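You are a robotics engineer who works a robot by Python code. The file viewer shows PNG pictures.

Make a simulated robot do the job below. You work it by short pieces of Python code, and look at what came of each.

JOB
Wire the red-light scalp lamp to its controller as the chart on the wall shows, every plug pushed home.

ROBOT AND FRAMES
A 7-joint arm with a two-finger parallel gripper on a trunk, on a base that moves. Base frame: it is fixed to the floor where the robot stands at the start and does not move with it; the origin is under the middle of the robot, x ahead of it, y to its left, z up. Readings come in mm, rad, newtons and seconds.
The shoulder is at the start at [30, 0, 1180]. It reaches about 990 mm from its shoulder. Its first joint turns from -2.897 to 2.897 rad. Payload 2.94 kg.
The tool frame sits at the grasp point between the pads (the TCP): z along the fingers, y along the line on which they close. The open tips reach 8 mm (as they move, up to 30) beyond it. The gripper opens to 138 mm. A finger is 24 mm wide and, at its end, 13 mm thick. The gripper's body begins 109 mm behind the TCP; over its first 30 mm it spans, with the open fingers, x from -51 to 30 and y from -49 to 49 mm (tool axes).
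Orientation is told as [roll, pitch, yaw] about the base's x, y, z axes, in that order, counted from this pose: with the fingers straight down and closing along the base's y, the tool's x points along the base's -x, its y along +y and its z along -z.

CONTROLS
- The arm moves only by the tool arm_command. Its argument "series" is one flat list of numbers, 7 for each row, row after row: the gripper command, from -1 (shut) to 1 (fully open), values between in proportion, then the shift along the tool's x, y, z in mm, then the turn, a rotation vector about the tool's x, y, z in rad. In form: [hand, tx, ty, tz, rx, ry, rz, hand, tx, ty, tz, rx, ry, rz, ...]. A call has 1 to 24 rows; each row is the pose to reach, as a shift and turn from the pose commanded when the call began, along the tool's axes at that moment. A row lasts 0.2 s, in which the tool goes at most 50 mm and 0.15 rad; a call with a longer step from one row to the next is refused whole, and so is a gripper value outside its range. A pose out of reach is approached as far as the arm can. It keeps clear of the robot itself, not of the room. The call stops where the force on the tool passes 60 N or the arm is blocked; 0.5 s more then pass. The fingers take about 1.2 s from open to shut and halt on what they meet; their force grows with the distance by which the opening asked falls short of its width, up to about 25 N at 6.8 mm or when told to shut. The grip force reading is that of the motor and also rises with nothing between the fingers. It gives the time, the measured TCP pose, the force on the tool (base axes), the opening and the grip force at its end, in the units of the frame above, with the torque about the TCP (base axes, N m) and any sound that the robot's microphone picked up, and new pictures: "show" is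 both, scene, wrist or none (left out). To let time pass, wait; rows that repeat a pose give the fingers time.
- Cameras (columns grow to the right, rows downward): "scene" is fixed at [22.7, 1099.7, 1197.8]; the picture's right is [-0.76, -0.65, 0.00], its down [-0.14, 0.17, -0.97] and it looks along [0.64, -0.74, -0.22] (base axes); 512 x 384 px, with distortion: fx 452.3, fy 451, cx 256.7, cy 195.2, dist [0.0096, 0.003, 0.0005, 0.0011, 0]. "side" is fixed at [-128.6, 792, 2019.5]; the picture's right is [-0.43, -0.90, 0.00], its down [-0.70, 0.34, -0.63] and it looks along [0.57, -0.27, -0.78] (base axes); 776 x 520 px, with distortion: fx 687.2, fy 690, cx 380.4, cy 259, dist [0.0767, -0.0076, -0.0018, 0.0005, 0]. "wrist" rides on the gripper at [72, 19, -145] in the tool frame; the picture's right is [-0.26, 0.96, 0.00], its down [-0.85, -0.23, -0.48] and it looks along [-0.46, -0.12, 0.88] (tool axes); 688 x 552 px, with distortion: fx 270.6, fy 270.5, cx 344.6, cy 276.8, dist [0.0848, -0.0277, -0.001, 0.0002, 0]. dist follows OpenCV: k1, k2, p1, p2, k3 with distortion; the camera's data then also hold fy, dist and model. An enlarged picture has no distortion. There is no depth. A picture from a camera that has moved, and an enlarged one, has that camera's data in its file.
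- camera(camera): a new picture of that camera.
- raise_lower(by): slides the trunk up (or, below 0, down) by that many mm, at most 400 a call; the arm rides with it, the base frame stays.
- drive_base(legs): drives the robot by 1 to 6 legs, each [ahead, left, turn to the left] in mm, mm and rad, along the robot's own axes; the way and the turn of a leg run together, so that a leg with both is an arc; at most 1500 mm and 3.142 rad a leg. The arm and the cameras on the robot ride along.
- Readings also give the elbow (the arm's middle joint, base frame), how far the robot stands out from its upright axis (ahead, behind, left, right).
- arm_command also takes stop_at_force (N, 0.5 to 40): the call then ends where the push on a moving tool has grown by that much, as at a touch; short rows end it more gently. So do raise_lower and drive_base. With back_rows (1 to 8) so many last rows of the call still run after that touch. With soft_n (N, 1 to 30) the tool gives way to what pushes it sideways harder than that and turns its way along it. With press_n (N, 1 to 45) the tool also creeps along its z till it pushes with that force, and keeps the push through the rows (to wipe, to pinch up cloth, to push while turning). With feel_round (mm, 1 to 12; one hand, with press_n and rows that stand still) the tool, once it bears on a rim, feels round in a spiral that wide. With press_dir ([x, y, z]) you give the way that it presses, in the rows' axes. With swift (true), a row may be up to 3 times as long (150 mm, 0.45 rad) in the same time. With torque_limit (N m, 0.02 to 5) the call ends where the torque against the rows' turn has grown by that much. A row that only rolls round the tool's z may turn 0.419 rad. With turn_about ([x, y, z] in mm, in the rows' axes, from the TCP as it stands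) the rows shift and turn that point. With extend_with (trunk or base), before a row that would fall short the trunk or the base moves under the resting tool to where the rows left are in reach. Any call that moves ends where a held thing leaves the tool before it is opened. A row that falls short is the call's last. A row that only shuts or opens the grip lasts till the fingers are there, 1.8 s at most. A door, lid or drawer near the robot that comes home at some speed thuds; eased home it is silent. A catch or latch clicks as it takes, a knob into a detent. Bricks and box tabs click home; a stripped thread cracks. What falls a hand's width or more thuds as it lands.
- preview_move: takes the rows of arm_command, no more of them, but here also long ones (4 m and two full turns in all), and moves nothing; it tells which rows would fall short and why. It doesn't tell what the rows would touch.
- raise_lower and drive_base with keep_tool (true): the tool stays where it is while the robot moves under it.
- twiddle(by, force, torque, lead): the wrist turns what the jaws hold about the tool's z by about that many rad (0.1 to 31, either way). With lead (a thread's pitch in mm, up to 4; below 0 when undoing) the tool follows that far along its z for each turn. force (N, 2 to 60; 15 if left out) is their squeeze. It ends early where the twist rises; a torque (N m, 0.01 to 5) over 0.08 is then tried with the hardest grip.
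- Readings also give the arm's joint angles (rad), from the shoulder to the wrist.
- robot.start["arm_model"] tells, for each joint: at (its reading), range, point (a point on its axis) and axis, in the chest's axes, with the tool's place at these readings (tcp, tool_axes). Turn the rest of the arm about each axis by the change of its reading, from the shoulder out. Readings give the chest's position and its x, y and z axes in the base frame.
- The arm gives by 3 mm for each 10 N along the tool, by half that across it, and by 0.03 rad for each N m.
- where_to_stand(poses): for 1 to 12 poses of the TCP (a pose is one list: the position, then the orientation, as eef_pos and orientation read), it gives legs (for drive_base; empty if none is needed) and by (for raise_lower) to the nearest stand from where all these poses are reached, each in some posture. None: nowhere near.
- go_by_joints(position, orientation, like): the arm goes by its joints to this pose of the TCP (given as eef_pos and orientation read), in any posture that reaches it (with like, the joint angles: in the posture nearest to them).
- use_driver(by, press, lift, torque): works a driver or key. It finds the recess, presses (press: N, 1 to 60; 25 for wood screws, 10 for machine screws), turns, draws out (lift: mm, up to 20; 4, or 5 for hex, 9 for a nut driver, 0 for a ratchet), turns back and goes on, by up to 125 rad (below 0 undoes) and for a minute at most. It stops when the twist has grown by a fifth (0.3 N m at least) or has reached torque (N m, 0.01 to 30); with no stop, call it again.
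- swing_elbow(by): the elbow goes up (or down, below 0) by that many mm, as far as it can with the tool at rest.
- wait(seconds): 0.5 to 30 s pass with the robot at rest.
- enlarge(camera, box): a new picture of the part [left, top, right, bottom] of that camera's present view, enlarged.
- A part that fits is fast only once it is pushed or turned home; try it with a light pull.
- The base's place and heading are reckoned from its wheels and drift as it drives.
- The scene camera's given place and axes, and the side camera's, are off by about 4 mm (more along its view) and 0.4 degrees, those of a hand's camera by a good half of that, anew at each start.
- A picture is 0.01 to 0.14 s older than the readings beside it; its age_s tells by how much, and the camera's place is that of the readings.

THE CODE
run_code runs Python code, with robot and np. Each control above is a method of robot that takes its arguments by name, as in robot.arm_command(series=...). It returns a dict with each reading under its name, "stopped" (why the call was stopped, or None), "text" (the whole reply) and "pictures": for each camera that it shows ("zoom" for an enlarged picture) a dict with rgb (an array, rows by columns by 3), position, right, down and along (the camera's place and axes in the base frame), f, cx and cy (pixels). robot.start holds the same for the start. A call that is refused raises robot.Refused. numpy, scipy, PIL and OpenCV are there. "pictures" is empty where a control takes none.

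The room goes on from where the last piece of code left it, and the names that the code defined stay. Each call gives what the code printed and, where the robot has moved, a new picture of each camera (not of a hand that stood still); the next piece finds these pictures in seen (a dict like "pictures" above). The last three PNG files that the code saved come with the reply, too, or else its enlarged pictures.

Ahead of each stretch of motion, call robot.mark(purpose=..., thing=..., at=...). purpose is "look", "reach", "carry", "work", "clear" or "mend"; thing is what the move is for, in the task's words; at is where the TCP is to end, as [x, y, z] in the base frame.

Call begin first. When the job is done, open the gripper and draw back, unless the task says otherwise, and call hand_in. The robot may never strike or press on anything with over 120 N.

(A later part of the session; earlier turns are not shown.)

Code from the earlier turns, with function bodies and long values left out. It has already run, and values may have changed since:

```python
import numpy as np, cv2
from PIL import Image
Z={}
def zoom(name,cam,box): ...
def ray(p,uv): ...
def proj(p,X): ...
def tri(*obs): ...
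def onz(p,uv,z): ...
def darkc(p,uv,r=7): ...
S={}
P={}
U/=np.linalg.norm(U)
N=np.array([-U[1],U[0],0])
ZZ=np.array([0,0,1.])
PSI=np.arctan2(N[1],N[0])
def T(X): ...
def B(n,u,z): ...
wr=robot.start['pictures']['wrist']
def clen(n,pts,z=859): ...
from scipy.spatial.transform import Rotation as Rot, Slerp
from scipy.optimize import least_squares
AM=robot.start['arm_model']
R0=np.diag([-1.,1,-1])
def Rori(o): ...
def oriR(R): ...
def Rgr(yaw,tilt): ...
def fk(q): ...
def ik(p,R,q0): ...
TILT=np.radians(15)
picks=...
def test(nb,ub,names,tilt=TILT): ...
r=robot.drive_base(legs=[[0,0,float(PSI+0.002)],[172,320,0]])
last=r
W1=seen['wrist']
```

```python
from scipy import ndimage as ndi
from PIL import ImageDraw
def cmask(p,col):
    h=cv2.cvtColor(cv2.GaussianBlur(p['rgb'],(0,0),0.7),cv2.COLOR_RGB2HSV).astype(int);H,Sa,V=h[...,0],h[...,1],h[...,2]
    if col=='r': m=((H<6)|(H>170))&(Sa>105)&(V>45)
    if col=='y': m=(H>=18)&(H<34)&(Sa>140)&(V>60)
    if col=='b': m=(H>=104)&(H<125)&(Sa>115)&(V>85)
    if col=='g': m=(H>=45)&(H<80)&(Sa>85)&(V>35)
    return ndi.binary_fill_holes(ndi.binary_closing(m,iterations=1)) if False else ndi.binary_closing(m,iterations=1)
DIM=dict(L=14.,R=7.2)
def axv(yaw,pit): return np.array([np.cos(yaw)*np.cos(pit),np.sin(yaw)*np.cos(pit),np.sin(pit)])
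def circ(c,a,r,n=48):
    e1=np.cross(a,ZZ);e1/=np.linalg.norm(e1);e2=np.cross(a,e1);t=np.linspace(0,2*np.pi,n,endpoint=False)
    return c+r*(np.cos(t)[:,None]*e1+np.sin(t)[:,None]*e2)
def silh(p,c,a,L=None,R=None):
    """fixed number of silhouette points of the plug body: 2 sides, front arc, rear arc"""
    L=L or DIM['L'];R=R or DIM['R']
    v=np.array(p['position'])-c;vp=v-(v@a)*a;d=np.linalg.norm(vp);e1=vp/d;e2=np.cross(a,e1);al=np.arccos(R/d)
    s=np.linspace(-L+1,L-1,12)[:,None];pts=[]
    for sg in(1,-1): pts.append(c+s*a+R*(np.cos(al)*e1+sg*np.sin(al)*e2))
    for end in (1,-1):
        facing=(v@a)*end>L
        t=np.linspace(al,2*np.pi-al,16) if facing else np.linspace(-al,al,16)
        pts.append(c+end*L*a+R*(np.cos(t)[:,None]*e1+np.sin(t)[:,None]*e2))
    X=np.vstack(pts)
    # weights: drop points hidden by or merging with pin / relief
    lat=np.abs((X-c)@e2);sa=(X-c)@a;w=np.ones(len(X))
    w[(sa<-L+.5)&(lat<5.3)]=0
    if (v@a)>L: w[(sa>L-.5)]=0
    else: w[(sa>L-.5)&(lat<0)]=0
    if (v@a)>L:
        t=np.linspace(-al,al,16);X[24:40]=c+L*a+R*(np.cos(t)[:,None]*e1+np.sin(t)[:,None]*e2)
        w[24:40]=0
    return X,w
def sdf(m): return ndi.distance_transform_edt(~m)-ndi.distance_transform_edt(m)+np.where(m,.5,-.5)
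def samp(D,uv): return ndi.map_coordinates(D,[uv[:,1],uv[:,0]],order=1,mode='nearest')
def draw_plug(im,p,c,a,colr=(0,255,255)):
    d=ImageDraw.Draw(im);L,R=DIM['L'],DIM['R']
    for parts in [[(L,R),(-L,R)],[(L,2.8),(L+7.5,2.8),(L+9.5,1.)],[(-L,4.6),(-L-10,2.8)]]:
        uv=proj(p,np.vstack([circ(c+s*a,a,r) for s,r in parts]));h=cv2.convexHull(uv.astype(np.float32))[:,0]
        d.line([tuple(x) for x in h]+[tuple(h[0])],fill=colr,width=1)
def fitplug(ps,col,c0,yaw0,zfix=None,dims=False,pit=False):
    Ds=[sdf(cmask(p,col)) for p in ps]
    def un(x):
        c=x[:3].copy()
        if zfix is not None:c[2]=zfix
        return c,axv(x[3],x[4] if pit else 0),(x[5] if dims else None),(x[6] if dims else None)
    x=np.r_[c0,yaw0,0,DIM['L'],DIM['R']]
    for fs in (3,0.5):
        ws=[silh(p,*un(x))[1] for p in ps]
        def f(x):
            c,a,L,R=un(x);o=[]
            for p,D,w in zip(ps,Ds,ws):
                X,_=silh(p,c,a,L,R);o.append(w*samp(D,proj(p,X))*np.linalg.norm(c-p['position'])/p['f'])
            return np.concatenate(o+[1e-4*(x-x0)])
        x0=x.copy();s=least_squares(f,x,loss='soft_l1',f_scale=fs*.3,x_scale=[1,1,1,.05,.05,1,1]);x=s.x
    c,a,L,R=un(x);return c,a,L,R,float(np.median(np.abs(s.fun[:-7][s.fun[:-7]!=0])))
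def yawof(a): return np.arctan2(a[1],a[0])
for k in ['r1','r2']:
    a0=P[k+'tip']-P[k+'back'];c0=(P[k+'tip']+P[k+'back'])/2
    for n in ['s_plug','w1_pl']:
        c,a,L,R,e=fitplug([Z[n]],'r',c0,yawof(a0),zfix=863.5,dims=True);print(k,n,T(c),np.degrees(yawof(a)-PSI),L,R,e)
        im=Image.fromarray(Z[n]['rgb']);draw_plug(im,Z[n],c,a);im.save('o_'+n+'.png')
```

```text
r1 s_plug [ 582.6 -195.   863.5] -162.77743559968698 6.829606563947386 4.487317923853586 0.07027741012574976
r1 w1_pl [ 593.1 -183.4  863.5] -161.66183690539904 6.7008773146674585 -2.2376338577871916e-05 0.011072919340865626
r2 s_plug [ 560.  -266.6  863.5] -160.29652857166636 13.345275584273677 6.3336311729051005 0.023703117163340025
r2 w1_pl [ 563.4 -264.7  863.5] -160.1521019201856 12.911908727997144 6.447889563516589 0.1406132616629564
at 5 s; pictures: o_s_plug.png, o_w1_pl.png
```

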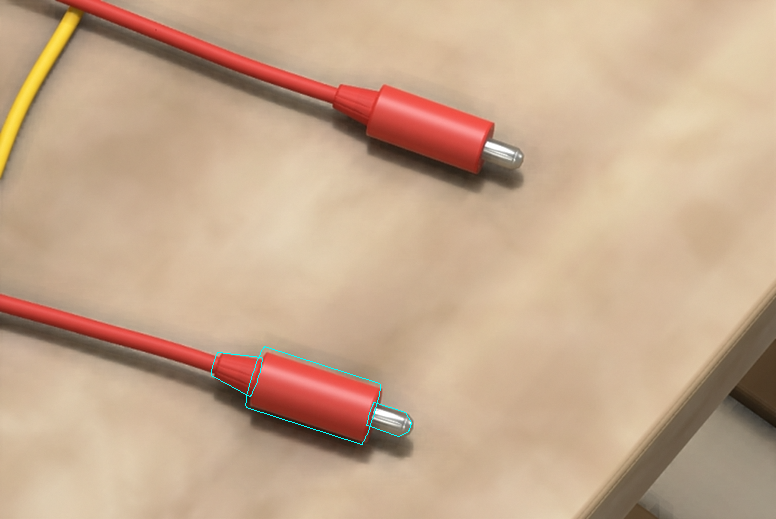

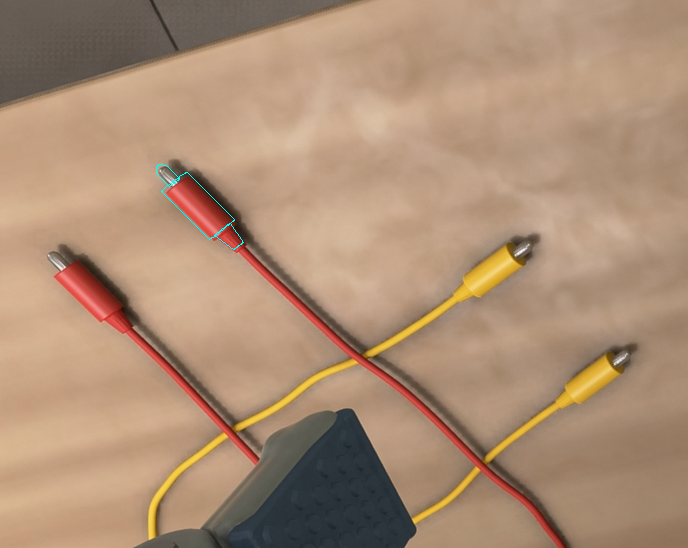

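```python
DIM.update(L=13.5,R=6.5)
_cm=cmask
def cmask(p,col):
    m=_cm(p,col);lab,n=ndi.label(~m);sz=ndi.sum(~m,lab,range(1,n+1))
    return m|np.isin(lab,1+np.where(sz<600)[0])
def initc(p,col,c0):
    m=cmask(p,col);d=ndi.distance_transform_edt(m);sc=p['f']/np.linalg.norm(c0-p['position'])
    core=d>4.3*sc;lab,n=ndi.label(core);cs=np.array(ndi.center_of_mass(core,lab,range(1,n+1)))[:,::-1]
    uv=cs[np.argmin(np.linalg.norm(cs-proj(p,c0),axis=1))];return onz(p,uv,c0[2])
def pose(r=None):
    r=r or last;return np.array(r['eef_pos'],float),Rori(r['orientation'])
def ytr(R):
    o=oriR(R);return o[2],-o[1],o[0]
def wcmd(w): return float(np.clip(w/138*2-1,-1,1))
def rows_from(poses,hands,base=None):
    p0,Rb=base or pose();out=[];prev=np.zeros(3)
    for (p,R),h in zip(poses,hands):
        rv=Rot.from_matrix(Rb.T@R).as_rotvec();n=np.linalg.norm(rv)
        if n>1e-6:
            alt=rv*(1-2*np.pi/n)
            if np.linalg.norm(alt-prev)<np.linalg.norm(rv-prev): rv=alt
        prev=rv;out+= [float(h)]+[float(x) for x in Rb.T@(p-p0)]+[float(x) for x in rv]
    return out
from scipy.interpolate import PchipInterpolator
def path(way,vmax=44.,wmax=0.14,nmin=1,ease=True):
    """way: list of (pos,yaw,tilt) after the present pose; yaw is unwrapped by the caller"""
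    p0,Rb=pose();y0,t0,r0=ytr(Rb)
    y0+=2*np.pi*np.round((CUR['yaw']-y0)/(2*np.pi))
    K=np.array([np.r_[p0,y0,t0,r0]]+[np.r_[w[0],w[1],w[2],(w[3] if len(w)>3 else 0)] for w in way])
    def cost(A):
        d=np.diff(A,axis=0);return np.maximum(np.linalg.norm(d[:,:3],axis=1)/vmax,np.linalg.norm(d[:,3:],axis=1)/wmax)
    s=np.r_[0,np.cumsum(np.maximum(cost(K),1e-3))];F=PchipInterpolator(s,K)
    A=F(np.linspace(0,s[-1],600));c=np.r_[0,np.cumsum(cost(A))]
    n=max(nmin,int(np.ceil(c[-1]+(1.0 if ease else 0))))
    st=np.ones(n)
    if ease and n>2: st[0]=st[-1]=0.5
    tt=np.cumsum(st)/st.sum()*c[-1]
    Q=np.stack([np.interp(tt,c,A[:,j]) for j in range(6)],1)
    return [(q[:3],Rori([q[5],-q[4],q[3]])) for q in Q],K[-1,3]
CUR={'yaw':PSI,'hand':1.0}
def brief(r):
    p,R=pose(r);y,t,ro=ytr(R)
    print('t',r['time'],'stop',r['stopped'],'| nuz',T(p),'yawrel %.1f tilt %.1f roll %.1f'%(np.degrees((y-PSI+np.pi)%(2*np.pi)-np.pi),np.degrees(t),np.degrees(ro)),'| F',T(r['ft_force']),'w',r['width'],'g',r['grasp_force'],'q',np.round(r['joint angles'],2).tolist())
    for l in r['text'].split('\n'):
        if l.split(':')[0] not in('time','eef_pos','orientation','ft_force','ft_torque','width','grasp_force','joint angles','elbow','trunk travel left (down, up)','robot x, y, heading','stands out','chest position','chest axes'): print('   ',l)
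def go(way,hand=None,preview=False,vmax=44.,wmax=0.14,nmin=1,ease=True,hfrac=(0,.6),**kw):
    global last
    ps,yend=path(way,vmax,wmax,nmin,ease);n=len(ps);h0=CUR['hand'];h1=h0 if hand is None else hand
    hs=[h0+(h1-h0)*np.clip(((i+1)/n-hfrac[0])/(hfrac[1]-hfrac[0]),0,1) for i in range(n)]
    if preview:
        print(n,'rows');print(robot.preview_move(series=rows_from(ps[::max(1,(n+22)//23)]+[ps[-1]],hs[::max(1,(n+22)//23)]+[hs[-1]]) if n>24 else rows_from(ps,hs))['text']);return
    k=int(np.ceil(n/24));sz=int(np.ceil(n/k))
    for i in range(0,n,sz):
        last=robot.arm_command(series=rows_from(ps[i:i+sz],hs[i:i+sz]),**kw)
        if last['stopped']: break
    CUR['yaw']=yend;CUR['hand']=h1;brief(last);return last
ZP=863.
PL={}
for k in ['r1','r2']:
    a0=P[k+'tip']-P[k+'back'];c0=(P[k+'tip']+P[k+'back'])/2;c0[2]=ZP
    for n in ['s_plug','w1_pl']:
        c,a,L,R,e=fitplug([Z[n]],'r',initc(Z[n],'r',c0),yawof(a0),zfix=ZP);print(k,n,T(c),np.degrees(yawof(a)-PSI),e);PL[k]=(c,yawof(a))
c,y=PL['r1'];Rg=Rgr(y,TILT)
pre=c-(24+65)*Rg[:,2];print(T(pre),y)
go([(pre,y,TILT)],hand=wcmd(36),preview=True)
```

```text
r1 s_plug [ 582.7 -192.5  863. ] -162.57833307142462 0.13572717954970215
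r1 w1_pl [ 587.2 -190.   863. ] -162.83943969457619 0.13987787612117558
r2 s_plug [ 559.7 -266.3  863. ] -160.04686702887156 0.08302786086431083
r2 w1_pl [ 564.1 -264.6  863. ] -159.94848345756952 0.1629389329728277
[ 609.2 -196.8  949. ] -2.41331301208303
22 rows
every row is in reach
at 5 s; pictures: scene, wrist, side
```

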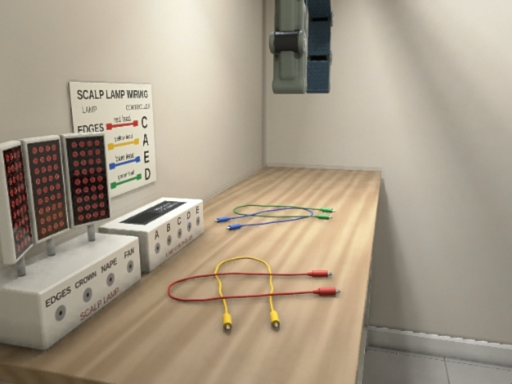

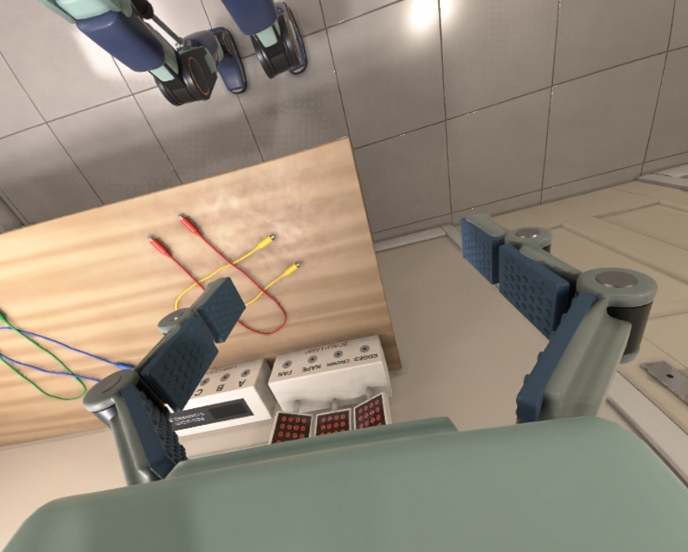

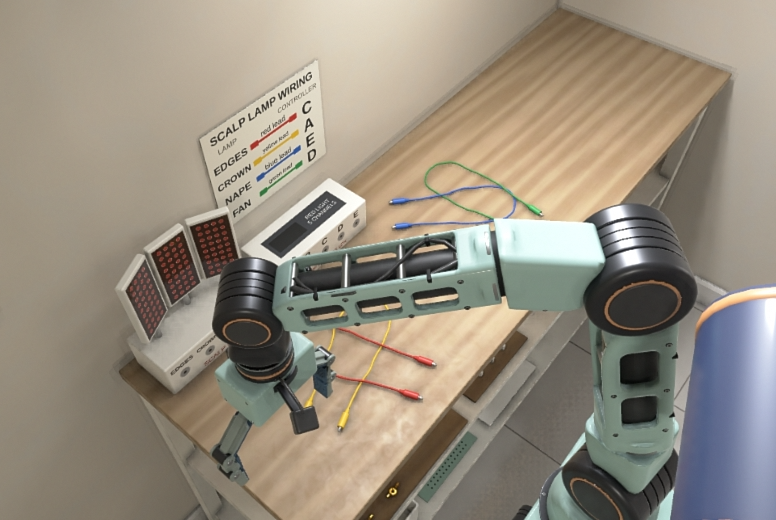

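```python
pre=c-(24+45)*Rg[:,2]
robot.mark(purpose='reach',thing='red lead plug',at=(c-26*Rg[:,2]).tolist())
go([(pre,y,TILT)],hand=wcmd(34))
def zoomat(name,cam,X,half):
    p=robot.camera(camera=cam)['pictures'][cam];uv=proj(p,X);h=half*p['f']/((np.array(X)-p['position'])@p['along']);H,W=p['rgb'].shape[:2]
    hx=h*W/H;u=np.clip(uv[0],hx,W-hx);v=np.clip(uv[1],h,H-h)
    return zoom(name,cam,[int(u-hx),int(v-h),int(u+hx),int(v+h)])
zoomat('a_w','wrist',c+[0,0,15],55);zoomat('a_c','scene',c+[0,0,40],65);zoomat('a_s','side',c+[0,0,40],80)
```

```text
t 9.5 stop None | nuz [ 606.3 -194.6  929.5] yawrel -162.8 tilt 15.2 roll -0.3 | F [-0.7 -0.7  0. ] w 33.9 g 0.0 q [0.3, 0.64, 0.08, 1.85, -0.23, 0.9, 2.78]
    joints allow a turn about the tool's z of: [1.222, -6.283]
at 9 s; pictures: scene, wrist, side, a_w.png, a_c.png, a_s.png
```

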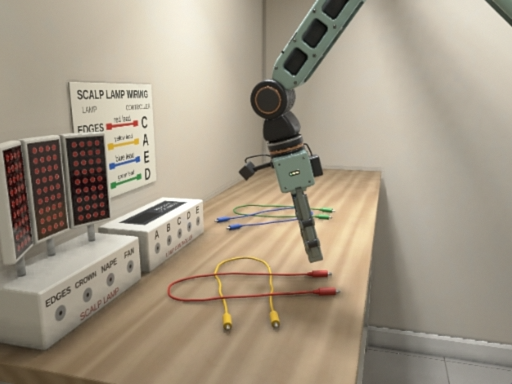

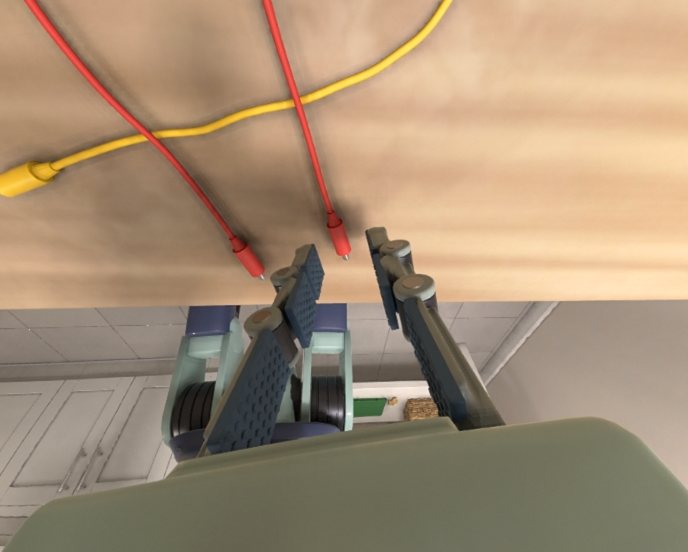

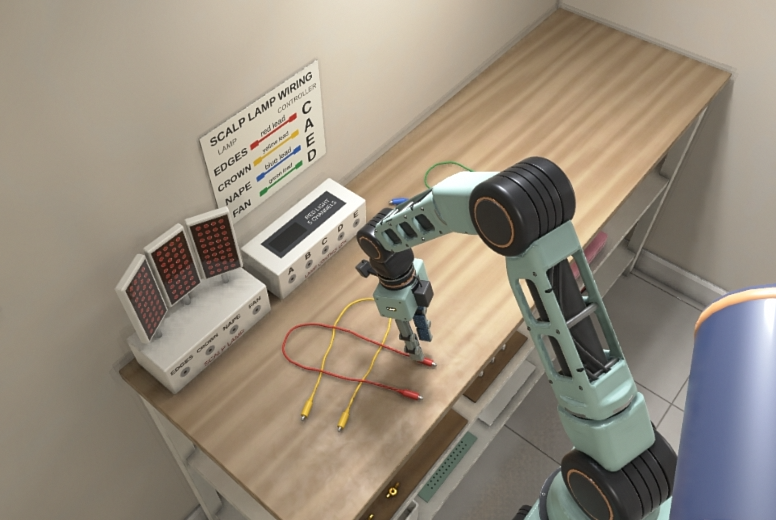

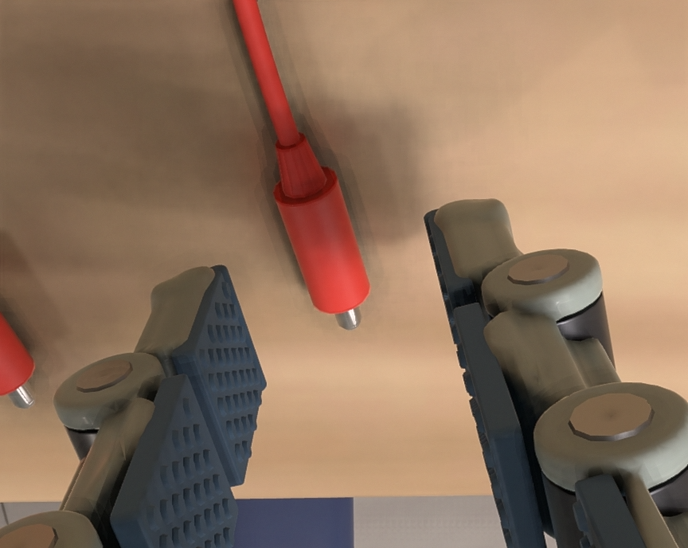

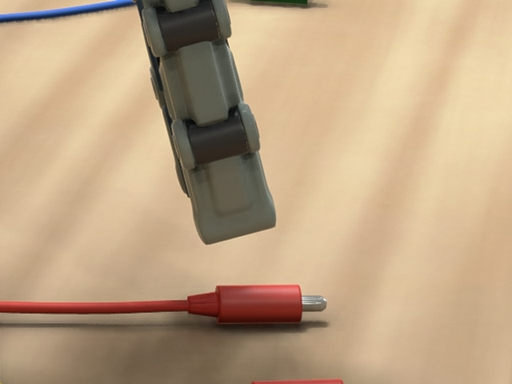

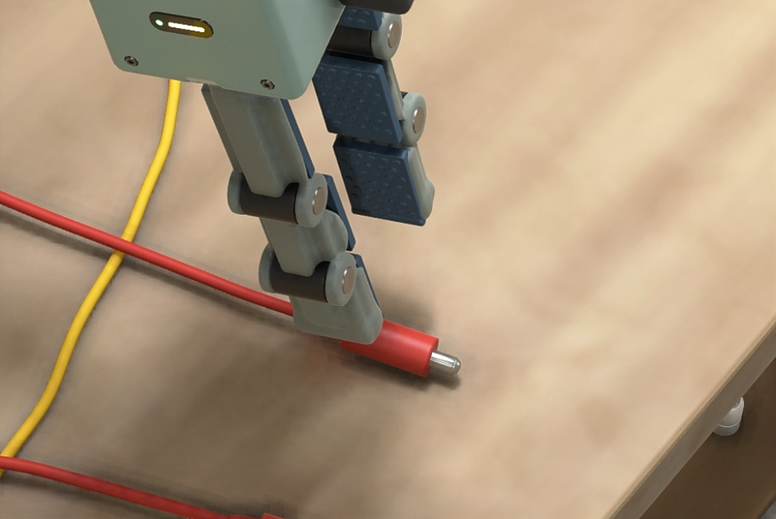

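```python
p0,Rb=pose()
def totool(X,pr=None):
    p,R=pr or pose();return R.T@(np.array(X)-p)
def onplane(p,uv,X0,nrm):
    o,d=ray(p,uv);return o+d*((X0-o)@nrm)/(d@nrm)
for uv,yy in [((222,266),-17),((266,385),-17),((243,484),-17),((186,350),-17)]: print('wrist pad',totool(onplane(Z['a_w'],uv,p0+yy*Rb[:,1],Rb[:,1])))
for uv,xx in [((222,266),12),((425,215),12),((266,385),-12)]: print('wrist pad x',totool(onplane(Z['a_w'],uv,p0+xx*Rb[:,0],Rb[:,0])))
print(Rb[:,1],totool(Z['a_w']['position']))
for uv in [(205,244),(276,225)]: print('scene',totool(onplane(Z['a_c'],uv,p0-29*Rb[:,1],Rb[:,1])))
for uv,yy in [((353,213),17),((423,225),17),((297,334),-29),((372,345),-29)]: print('side',totool(onplane(Z['a_s'],uv,p0+yy*Rb[:,1],Rb[:,1])))
for a_,b_ in [((205,244),(295,332)),((276,225),(374,344))]:
    X,e=tri((Z['a_c'],a_),(Z['a_s'],b_));print('tri',totool(X),T(X),e)
for zf in (860,863,866,None):
    cc,aa,L,R,e=fitplug([Z['a_w']],'r',initc(Z['a_w'],'r',np.r_[c[:2],zf or 863]),y,zfix=zf);print(zf,T(cc),totool(cc),np.degrees(yawof(aa)-PSI),e)
im=Image.fromarray(Z['a_w']['rgb']);draw_plug(im,Z['a_w'],cc,aa);im.save('o.png')
cw,aw,L,R,e=fitplug([Z['a_c'],Z['s_plug']],'r',B(582.7,-192.5,863),y);print('W',T(cw),totool(cw),e)
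```

```text
wrist pad [ 14.2 -17.   20.7]
wrist pad [ -9.9 -17.   23. ]
wrist pad [ -6.7 -17.  -13.9]
wrist pad [ 17.2 -17.  -17. ]
wrist pad x [ 12.  -18.4  27.1]
wrist pad x [12.  17.2 26.5]
wrist pad x [-12.  -17.9  27.2]
[ 0.7 -0.7 -0. ] [  70.7   19.  -143.1]
scene [ 10.7 -29.   31.9]
scene [-13.3 -29.   31.7]
side [ 8.1 17.  35.1]
side [-15.8  17.   34.4]
side [  9.8 -29.   37.5]
side [-15.9 -29.   35. ]
tri [  9.6 -31.   32. ] [ 598.  -224.6  896.2] [1.5, 1.5]
tri [-15.  -28.4  33.3] [ 575.7 -215.   901.4] [2.0, 2.0]
860 [ 581.  -193.1  860. ] [-5.5 -5.7 73.5] -162.85690403806916 0.11277565166209616
863 [ 583.5 -193.4  863. ] [-3.9 -5.3 70. ] -162.80932752677234 0.062472766451377414
866 [ 585.9 -193.8  866. ] [-2.4 -4.9 66.5] -162.8476201136467 0.0948846991025999
None [ 588.  -194.   868.5] [-1.  -4.6 63.5] -162.63388464460428 0.13486643888234973
W [ 585.2 -194.8  865.5] [-2.6 -6.1 67. ] 0.22256988465774413
at 9 s; pictures: o.png
```

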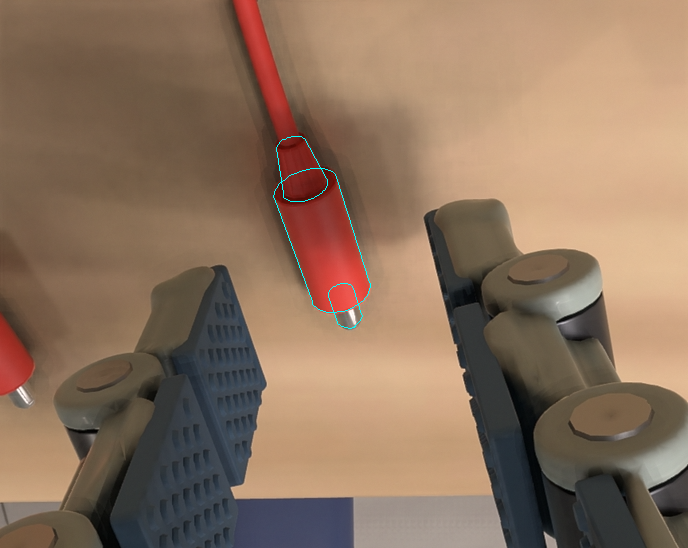

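```python
def rel(rows,**kw):
    """rows: list of (hand, shift in tool axes, rotvec)"""
    global last
    s=[]
    for r_ in rows:
        s+=[float(r_[0])]+[float(x) for x in r_[1]]+([float(x) for x in r_[2]] if len(r_)>2 else [0.,0.,0.])
    last=robot.arm_command(series=s,**kw);CUR['hand']=rows[-1][0];brief(last);return last
h=CUR['hand'];m=np.array([2.2,-4.2,37.2])
rel([(h,[1.5,-3,14]),(h,[2.2,-4.2,27]),(h,[2.2,-4.2,33]),(h,[2.2,-4.2,35.5]),(h,m),(h,m),(h,m)],stop_at_force=5,show='none')
zoomat('b_w','wrist',c,35);zoomat('b_c','scene',c+[0,0,10],40);zoomat('b_s','side',c+[0,0,10],50)
print(totool(Z['b_w']['position']))
```

```text
t 11.8 stop None | nuz [ 597.9 -197.2  892.1] yawrel -162.7 tilt 15.1 roll -0.3 | F [-0.1 -1.4  0. ] w 33.9 g 0.1 q [0.25, 0.7, 0.03, 1.88, -0.21, 0.8, 2.78]
    mean force: [-0.05, -0.48, 0.31]
    joints allow a turn about the tool's z of: [1.222, -6.283]
[  70.4   18.4 -145.8]
at 12 s; pictures: scene, wrist, side, b_w.png, b_c.png, b_s.png
```

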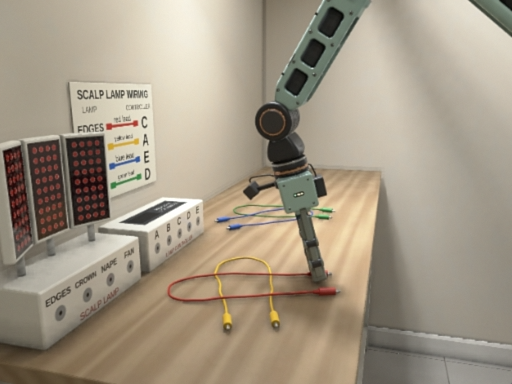

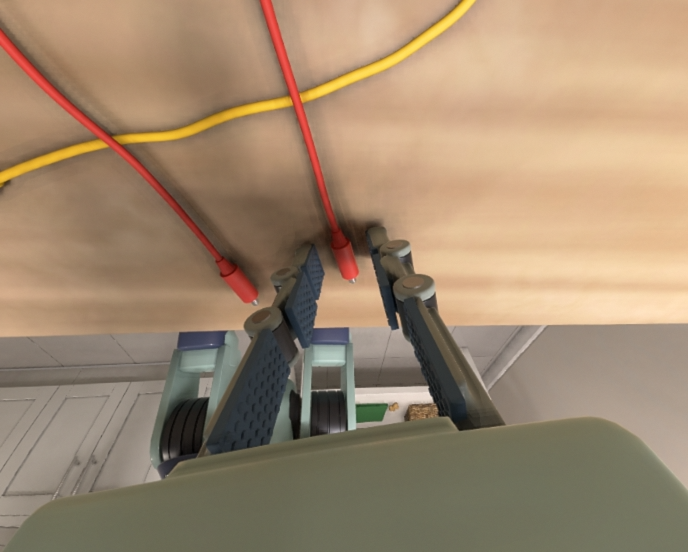

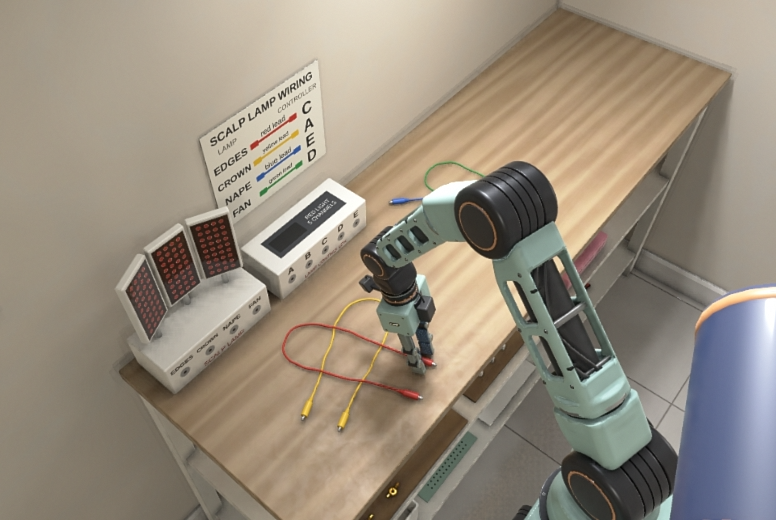

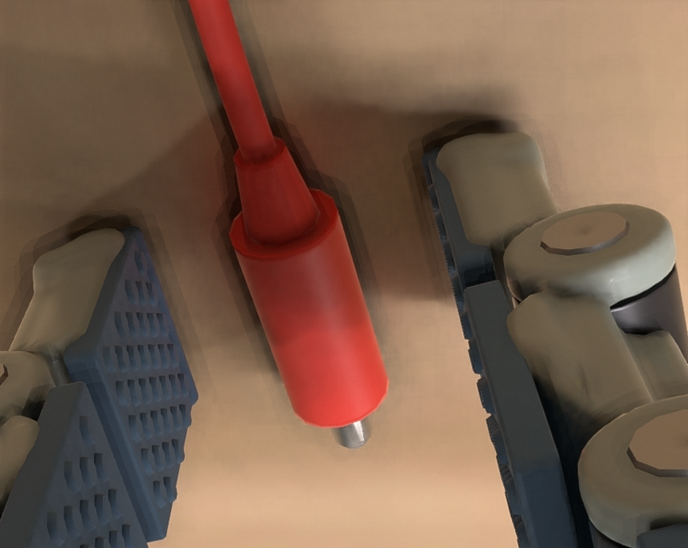

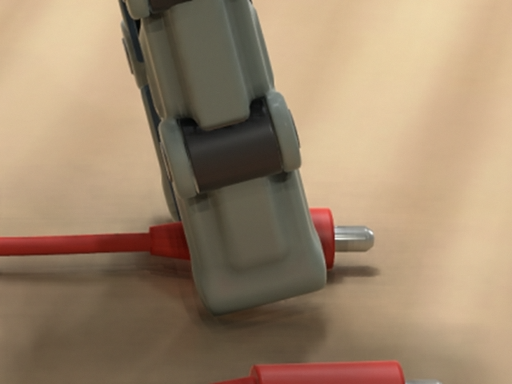

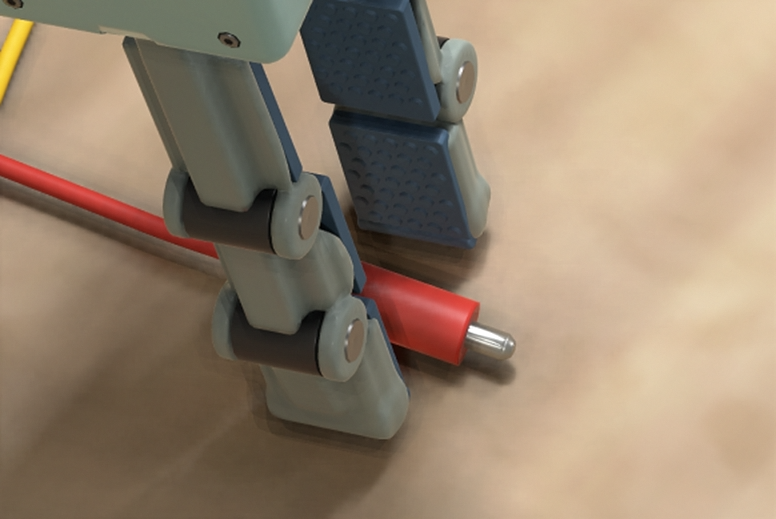

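```python
for a_,b_ in [((210,314),(269,420)),((327,288),(399,439))]:
    X,e=tri((Z['b_c'],a_),(Z['b_s'],b_));print('tri',totool(X),T(X),e)
print('pin',T(tri((Z['b_c'],(374,237)),(Z['b_s'],(515,348)))[0]))
# hand frame from the wrist camera (nominal mount)
def camR(p): return np.stack([p['right'],p['down'],p['along']],1)
RCT=Rot.from_matrix([Rori(o).T@camR(p) for o,p in [(robot.start['orientation'],robot.start['pictures']['wrist']),(r['orientation'],W1),(last['orientation'],Z['b_w'])]]+[Rb.T@camR(Z['a_w'])]).mean().as_matrix()
print(np.round(RCT.T,4).tolist())
PCT=np.array([72,19,-145.])
def hpose(p):
    R=camR(p)@RCT.T;u_,_,v_=np.linalg.svd(R);R=u_@v_
    return np.array(p['position'])-R@PCT,R
hp=hpose(Z['b_w']);print(T(hp[0]),np.degrees(ytr(hp[1])))
for uv,xx in [((136,226),12),((424,152),12),((199,400),-12)]: print('pad',totool(onplane(Z['b_w'],uv,hp[0]+xx*hp[1][:,0],hp[1][:,0]),hp))
for zf in (864,866,868,None):
    cc,aa,L,R,e=fitplug([Z['b_w']],'r',initc(Z['b_w'],'r',np.r_[c[:2],zf or 866]),y,zfix=zf);print(zf,T(cc),totool(cc,hp),np.degrees(yawof(aa)-PSI),e)
cc,aa,L,R,e=fitplug([Z['b_w'],Z['a_w']],'r',cc,y,dims=True);print(T(cc),totool(cc,hp),L,R,e)
```

```text
tri [  9.2 -30.3  30.3] [ 589.8 -226.6  860.6] [1.8, 1.8]
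tri [-15.7 -26.5  33.2] [ 567.3 -215.6  864.3] [2.2, 2.2]
pin [ 561.8 -185.3  864.1]
[[-0.2605, 0.9655, -0.0018], [-0.8495, -0.2301, -0.4747], [-0.4588, -0.1221, 0.8801]]
[ 596.4 -197.2  893.4] [-138.1   15.1   -0.3]
pad [ 12.  -18.8  28.3]
pad [12.  17.4 28.2]
pad [-12.  -17.9  26. ]
864 [ 580.8 -193.7  864. ] [-7.8 -1.2 32.5] -162.91986906048342 0.07327877454881108
866 [ 582.7 -194.1  866. ] [-6.4 -1.  30.1] -162.78682551233968 0.040841495925580666
868 [ 584.6 -194.4  868. ] [-5.  -0.7 27.6] -162.81651725486944 0.0955721468009075
None [ 587.6 -194.9  871. ] [-3.  -0.3 24. ] -162.73285560308577 0.17949893222579183
[ 598.5 -195.9  883.5] [4.2 1.9 9.1] 13.515204829517096 5.55104124503556 0.4456553531737927
at 12 s; pictures: none, as the robot has not moved
```

```python
AT=np.array([-np.cos(TILT),0,np.sin(TILT)]);UT=np.array([-np.sin(TILT),0,-np.cos(TILT)])
m=1.0*AT-1.5*UT
rel([(wcmd(22),m),(-1,m),(-1,m)],show='none')
zoomat('c_w','wrist',c,35);zoomat('c_c','scene',c+[0,0,10],40);zoomat('c_s','side',c+[0,0,10],50)
```

```text
t 12.6 stop None | nuz [ 597.7 -198.1  891.4] yawrel -162.7 tilt 15.1 roll -0.3 | F [ 0.1 -0.3  1.2] w 13.0 g 25.3 q [0.25, 0.7, 0.03, 1.88, -0.21, 0.8, 2.78]
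    mean force: [-0.05, 0.15, 0.9]
    joints allow a turn about the tool's z of: [1.222, -6.283]
at 13 s; pictures: scene, wrist, side, c_w.png, c_c.png, c_s.png
```

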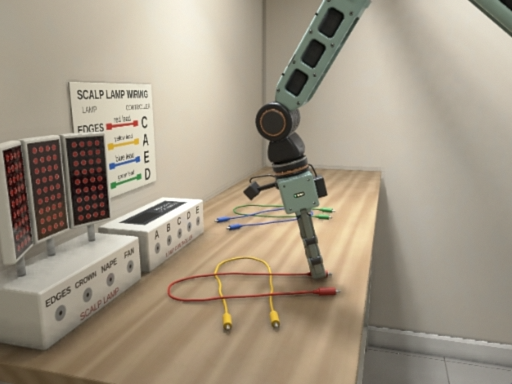

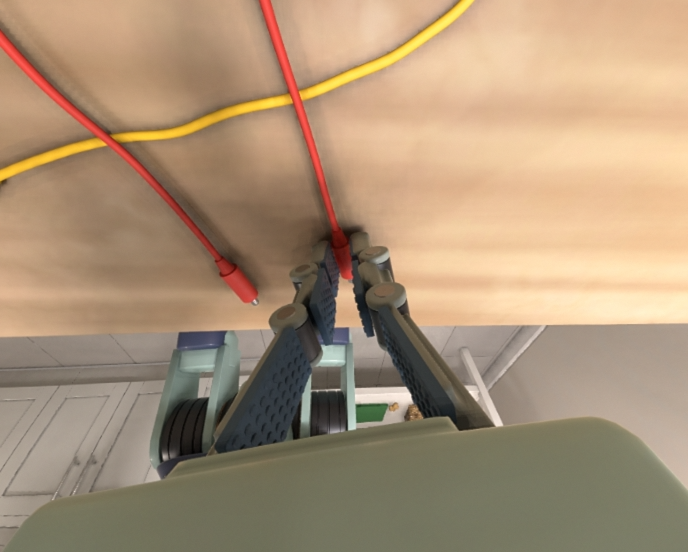

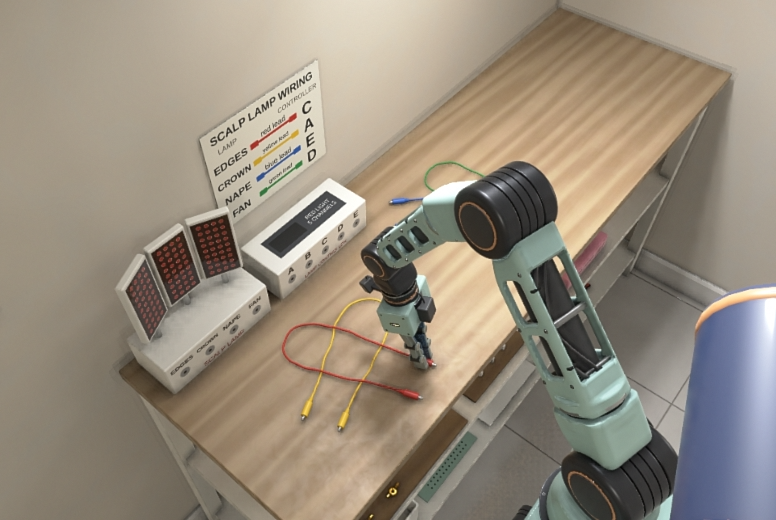

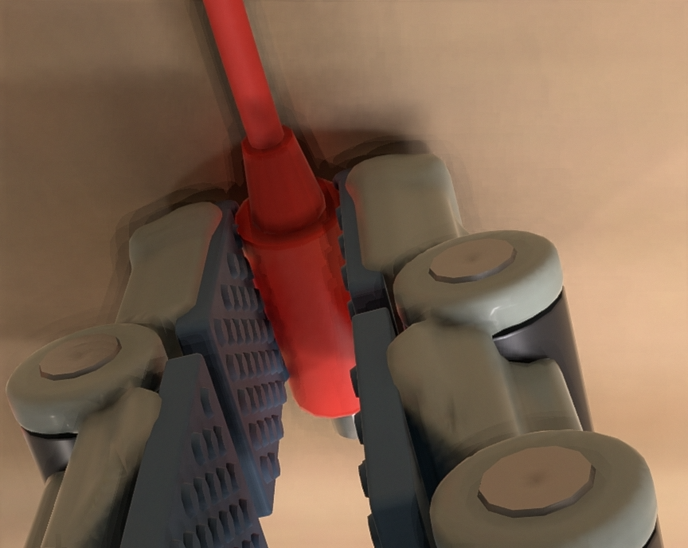

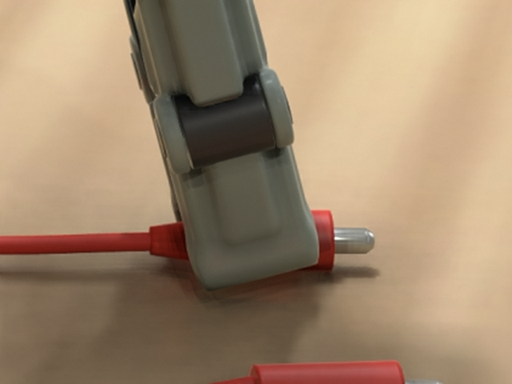

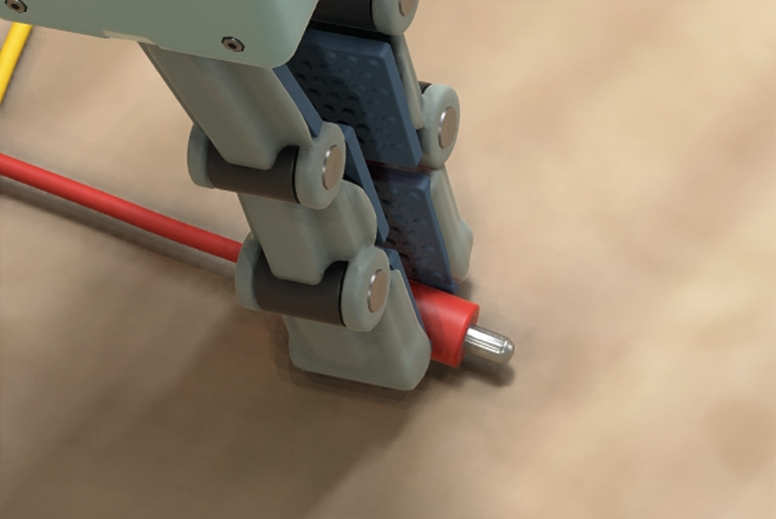

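```python
hp=hpose(Z['c_w']);print(T(hp[0]),np.degrees(ytr(hp[1])))
for a_,b_ in [((204,290),(289,370)),((319,265),(421,391))]:
    X,e=tri((Z['c_c'],a_),(Z['c_s'],b_));print('tri',totool(X,hp),T(X),e)
X=tri((Z['c_c'],(375,239)),(Z['c_s'],(515,352)))[0];print('pin',T(X),totool(X,hp))
for uv,xx in [((231,202),12),((337,174),12),((288,372),-12)]: print('pad',totool(onplane(Z['c_w'],uv,hp[0]+xx*hp[1][:,0],hp[1][:,0]),hp))
for zf in (867,868,869,870):
    im=Image.fromarray(Z['c_w']['rgb'])
    cc,aa,L,R,e=fitplug([Z['b_w']],'r',initc(Z['b_w'],'r',np.r_[c[:2],zf]),y,zfix=zf);print(zf,totool(cc,hp))
```

```text
[ 596.4 -196.1  891.8] [-138.1   15.    -0.3]
tri [ 10.6 -19.5  29.1] [ 593.1 -215.7  861.1] [1.5, 1.5]
tri [-14.4 -15.7  32.3] [ 570.4 -204.6  864.4] [2.2, 2.2]
pin [ 561.4 -185.9  863.9] [-27.9  -0.5  36.4]
pad [12.  -7.2 25.9]
pad [12.   6.  26.2]
pad [-12.   -6.8  26. ]
867 [-5.8 -1.8 27.2]
868 [-5.1 -1.7 26. ]
869 [-4.4 -1.6 24.8]
870 [-3.6 -1.4 23.5]
at 13 s; pictures: none, as the robot has not moved
```

```python
for k,n in [('A','w1_ctl'),('C','w1_ctl'),('EDGES','w1_lamp'),('FAN','w1_lamp')]:
    uv=darkc(Z[n],{'A':(445,206),'C':(206,253),'EDGES':(541,213),'FAN':(98,300)}[k]);print(k,T(onz(Z[n],uv,901.5))-T(S[k]))
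PIN=np.array([-26.9,-0.6,31.5])
Ri=Rgr(PSI,TILT)
OFF=B(4,0,4.5)
def tcp_for(sock,gap): return S[sock]+OFF-gap*N-Ri@PIN
tgt=tcp_for('C',15);print(T(tgt))
d2r=np.radians
robot.mark(purpose='carry',thing='red lead plug to controller socket C',at=tcp_for('C',0).tolist())
p0,_=pose()
go([(p0+B(3,0,40),PSI+d2r(-158),TILT),(B(670,-140,975),PSI+d2r(-75),TILT),(tgt+B(-55,0,15),PSI+d2r(-5),TILT),(tgt,PSI,TILT)],show='none')
zoomat('d_w','wrist',S['C']+OFF-10*N,40);zoomat('d_c','scene',S['C']-10*N,40);zoomat('d_s','side',S['C']-10*N,50)
```

```text
A [4.8 0.4 4.6]
C [3.9 0.3 4.5]
EDGES [ 7.5 -0.7  4.3]
FAN [5.9 0.4 4.4]
[ 855.6 -130.9  925. ]
t 17.7 stop None | nuz [ 852.  -129.9  924.5] yawrel -0.3 tilt 15.3 roll -0.2 | F [-0.4 -0.1 -0.7] w 13.0 g 25.0 q [0.73, 1.05, 0.72, 1.3, -0.75, 0.79, 0.11]
    joints allow a turn about the tool's z of: [3.84, -3.316]
at 18 s; pictures: scene, wrist, side, d_w.png, d_c.png, d_s.png
```

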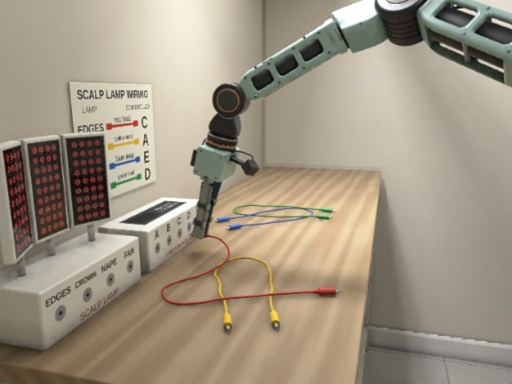

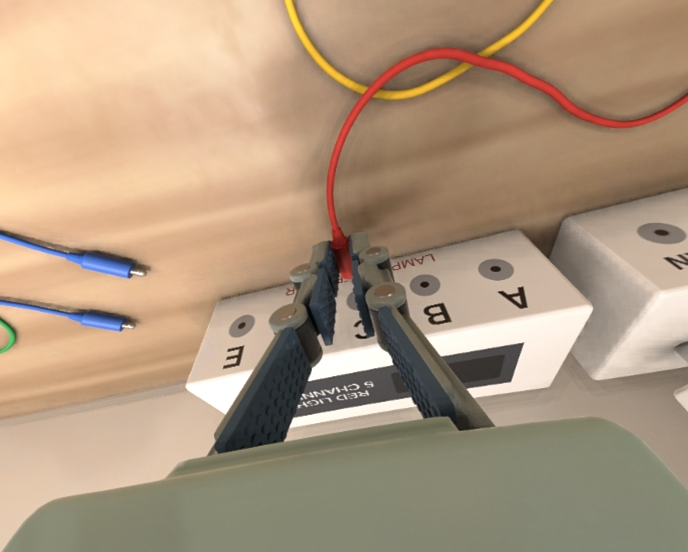

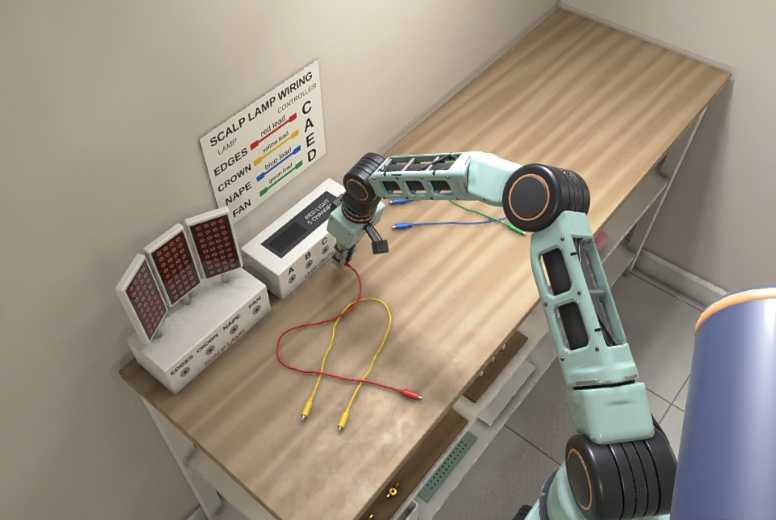

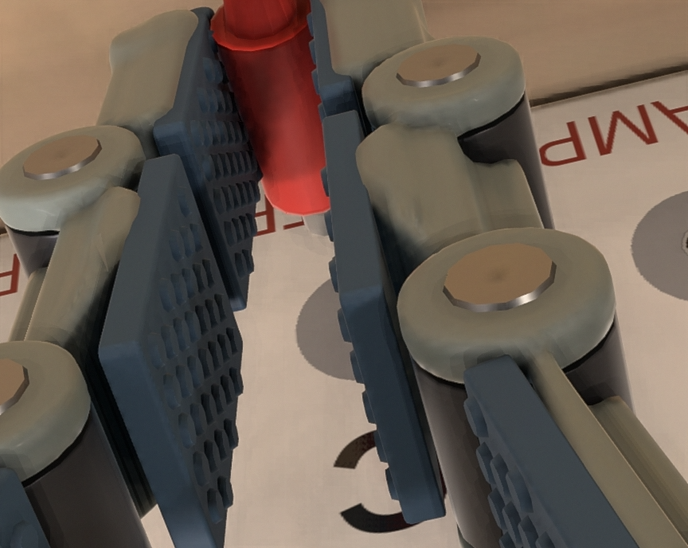

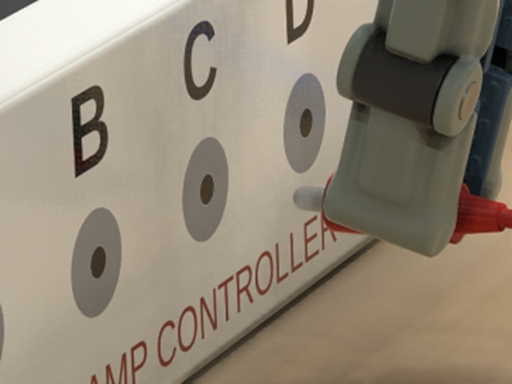

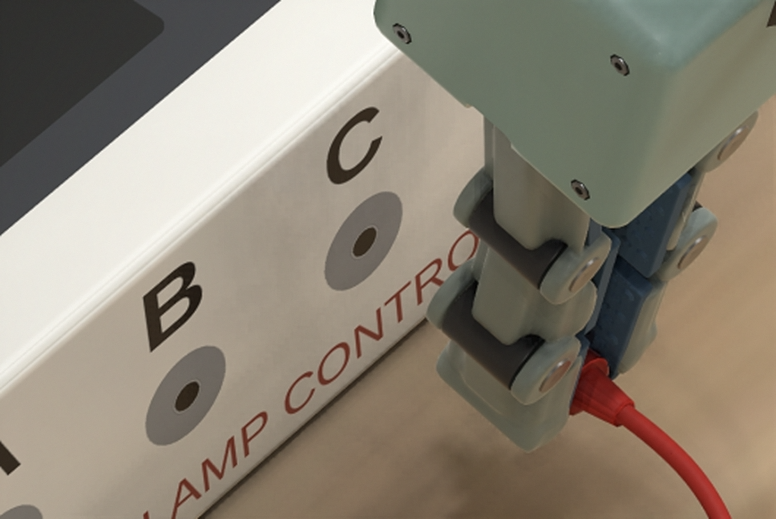

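```python
def holec(p,uv,sr=45):
    """dark hole inside a grey ring near uv"""
    g=cv2.GaussianBlur(p['rgb'].astype(np.float32).mean(2),(0,0),1.2);H,W=g.shape
    u,v=int(uv[0]),int(uv[1]);w=g[max(0,v-sr):v+sr,max(0,u-sr):u+sr];o=np.array([max(0,u-sr),max(0,v-sr)])
    t=(w.min()+np.median(w))/2;lab,n=ndi.label(w<t)
    cs=np.array(ndi.center_of_mass(w<t,lab,range(1,n+1)))[:,::-1];sz=ndi.sum(w<t,lab,range(1,n+1))
    d=np.linalg.norm(cs+o-uv,axis=1)+np.where(sz<25,1e3,0);i=np.argmin(d);return cs[i]+o,sz[i]
def wristcal(names,off=None,show=False):
    off=OFF if off is None else off;ob=[]
    for k in names:
        full=robot.camera(camera='wrist')['pictures']['wrist'];uv=proj(full,S[k]+off)
        p=robot.enlarge(camera='wrist',box=[int(uv[0]-50),int(uv[1]-40),int(uv[0]+50),int(uv[1]+40)])['pictures']['zoom']
        h,sz=holec(p,proj(p,S[k]+off),40);ob.append((k,p,h))
    def mk(p,x):
        R=Rot.from_rotvec(x[3:]).as_matrix();q=dict(p);q['position']=np.array(p['position'])-x[:3]
        for a in('right','down','along'):q[a]=R@np.array(p[a])
        return q
    def f(x): return np.concatenate([(proj(mk(p,x),S[k])-h)*np.linalg.norm(S[k]-p['position'])/p['f']/0.15 for k,p,h in ob]+[x[3:]/0.005,(x[:3]-off)/5])
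    s=least_squares(f,np.r_[off,0,0,0],x_scale=[1,1,1,.01,.01,.01]);x=s.x
    print('wristcal off',T(x[:3]),'rot deg',np.degrees(T(x[3:])).round(2).tolist(),'res mm',(s.fun[:-6]*.15).round(2).tolist())
    return (lambda p:mk(p,x)),x
mk,x=wristcal(['A','B','E','FAN'])
def localcam(p,k):
    h,_=holec(p,proj(p,S[k]),30);q=dict(p);d=h-proj(p,S[k]);q['cx']=p['cx']+d[0];q['cy']=p['cy']+d[1];return q
cw=mk(Z['d_w']);cs=localcam(Z['d_c'],'C');hp=hpose(cw);print('hand in W',T(hp[0]),np.degrees(ytr(hp[1]))-[np.degrees(PSI),0,0])
X,e=tri((cw,(321,236)),(cs,(293,197)));print('pin-sock',T(X-S['C']),e,totool(X,hp))
print('model',T(hp[0]+hp[1]@PIN-S['C']))
for du in(-1,0,1): print(du,T(onplane(cs,(293,197),S['C']+du*U,U)-S['C']))
ims=[]
for p_ in (cw,cs,localcam(Z['d_s'],'C')):
    im=Image.fromarray(p_['rgb']);a=hp[1]@AT;draw_plug(im,p_,hp[0]+hp[1]@PIN-23*a,a);ims.append(im)
for i,im in enumerate(ims): im.save(f'o{i}.png')
```

```text
Traceback (most recent call last):
  File "code20", line 23, in <module>
    mk,x=wristcal(['A','B','E','FAN'])
         ~~~~~~~~^^^^^^^^^^^^^^^^^^^^^
  File "code20", line 13, in wristcal
    p=robot.enlarge(camera='wrist',box=[int(uv[0]-50),int(uv[1]-40),int(uv[0]+50),int(uv[1]+40)])['pictures']['zoom']
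      ~~~~~~~~~~~~~^^^^^^^^^^^^^^^^^^^^^^^^^^^^^^^^^^^^^^^^^^^^^^^^^^^^^^^^^^^^^^^^^^^^^^^^^^^^^^
Refused: 702 is not a number from 0 to 688
at 18 s; pictures: 059_zoom.png, 061_zoom.png, 063_zoom.png
```

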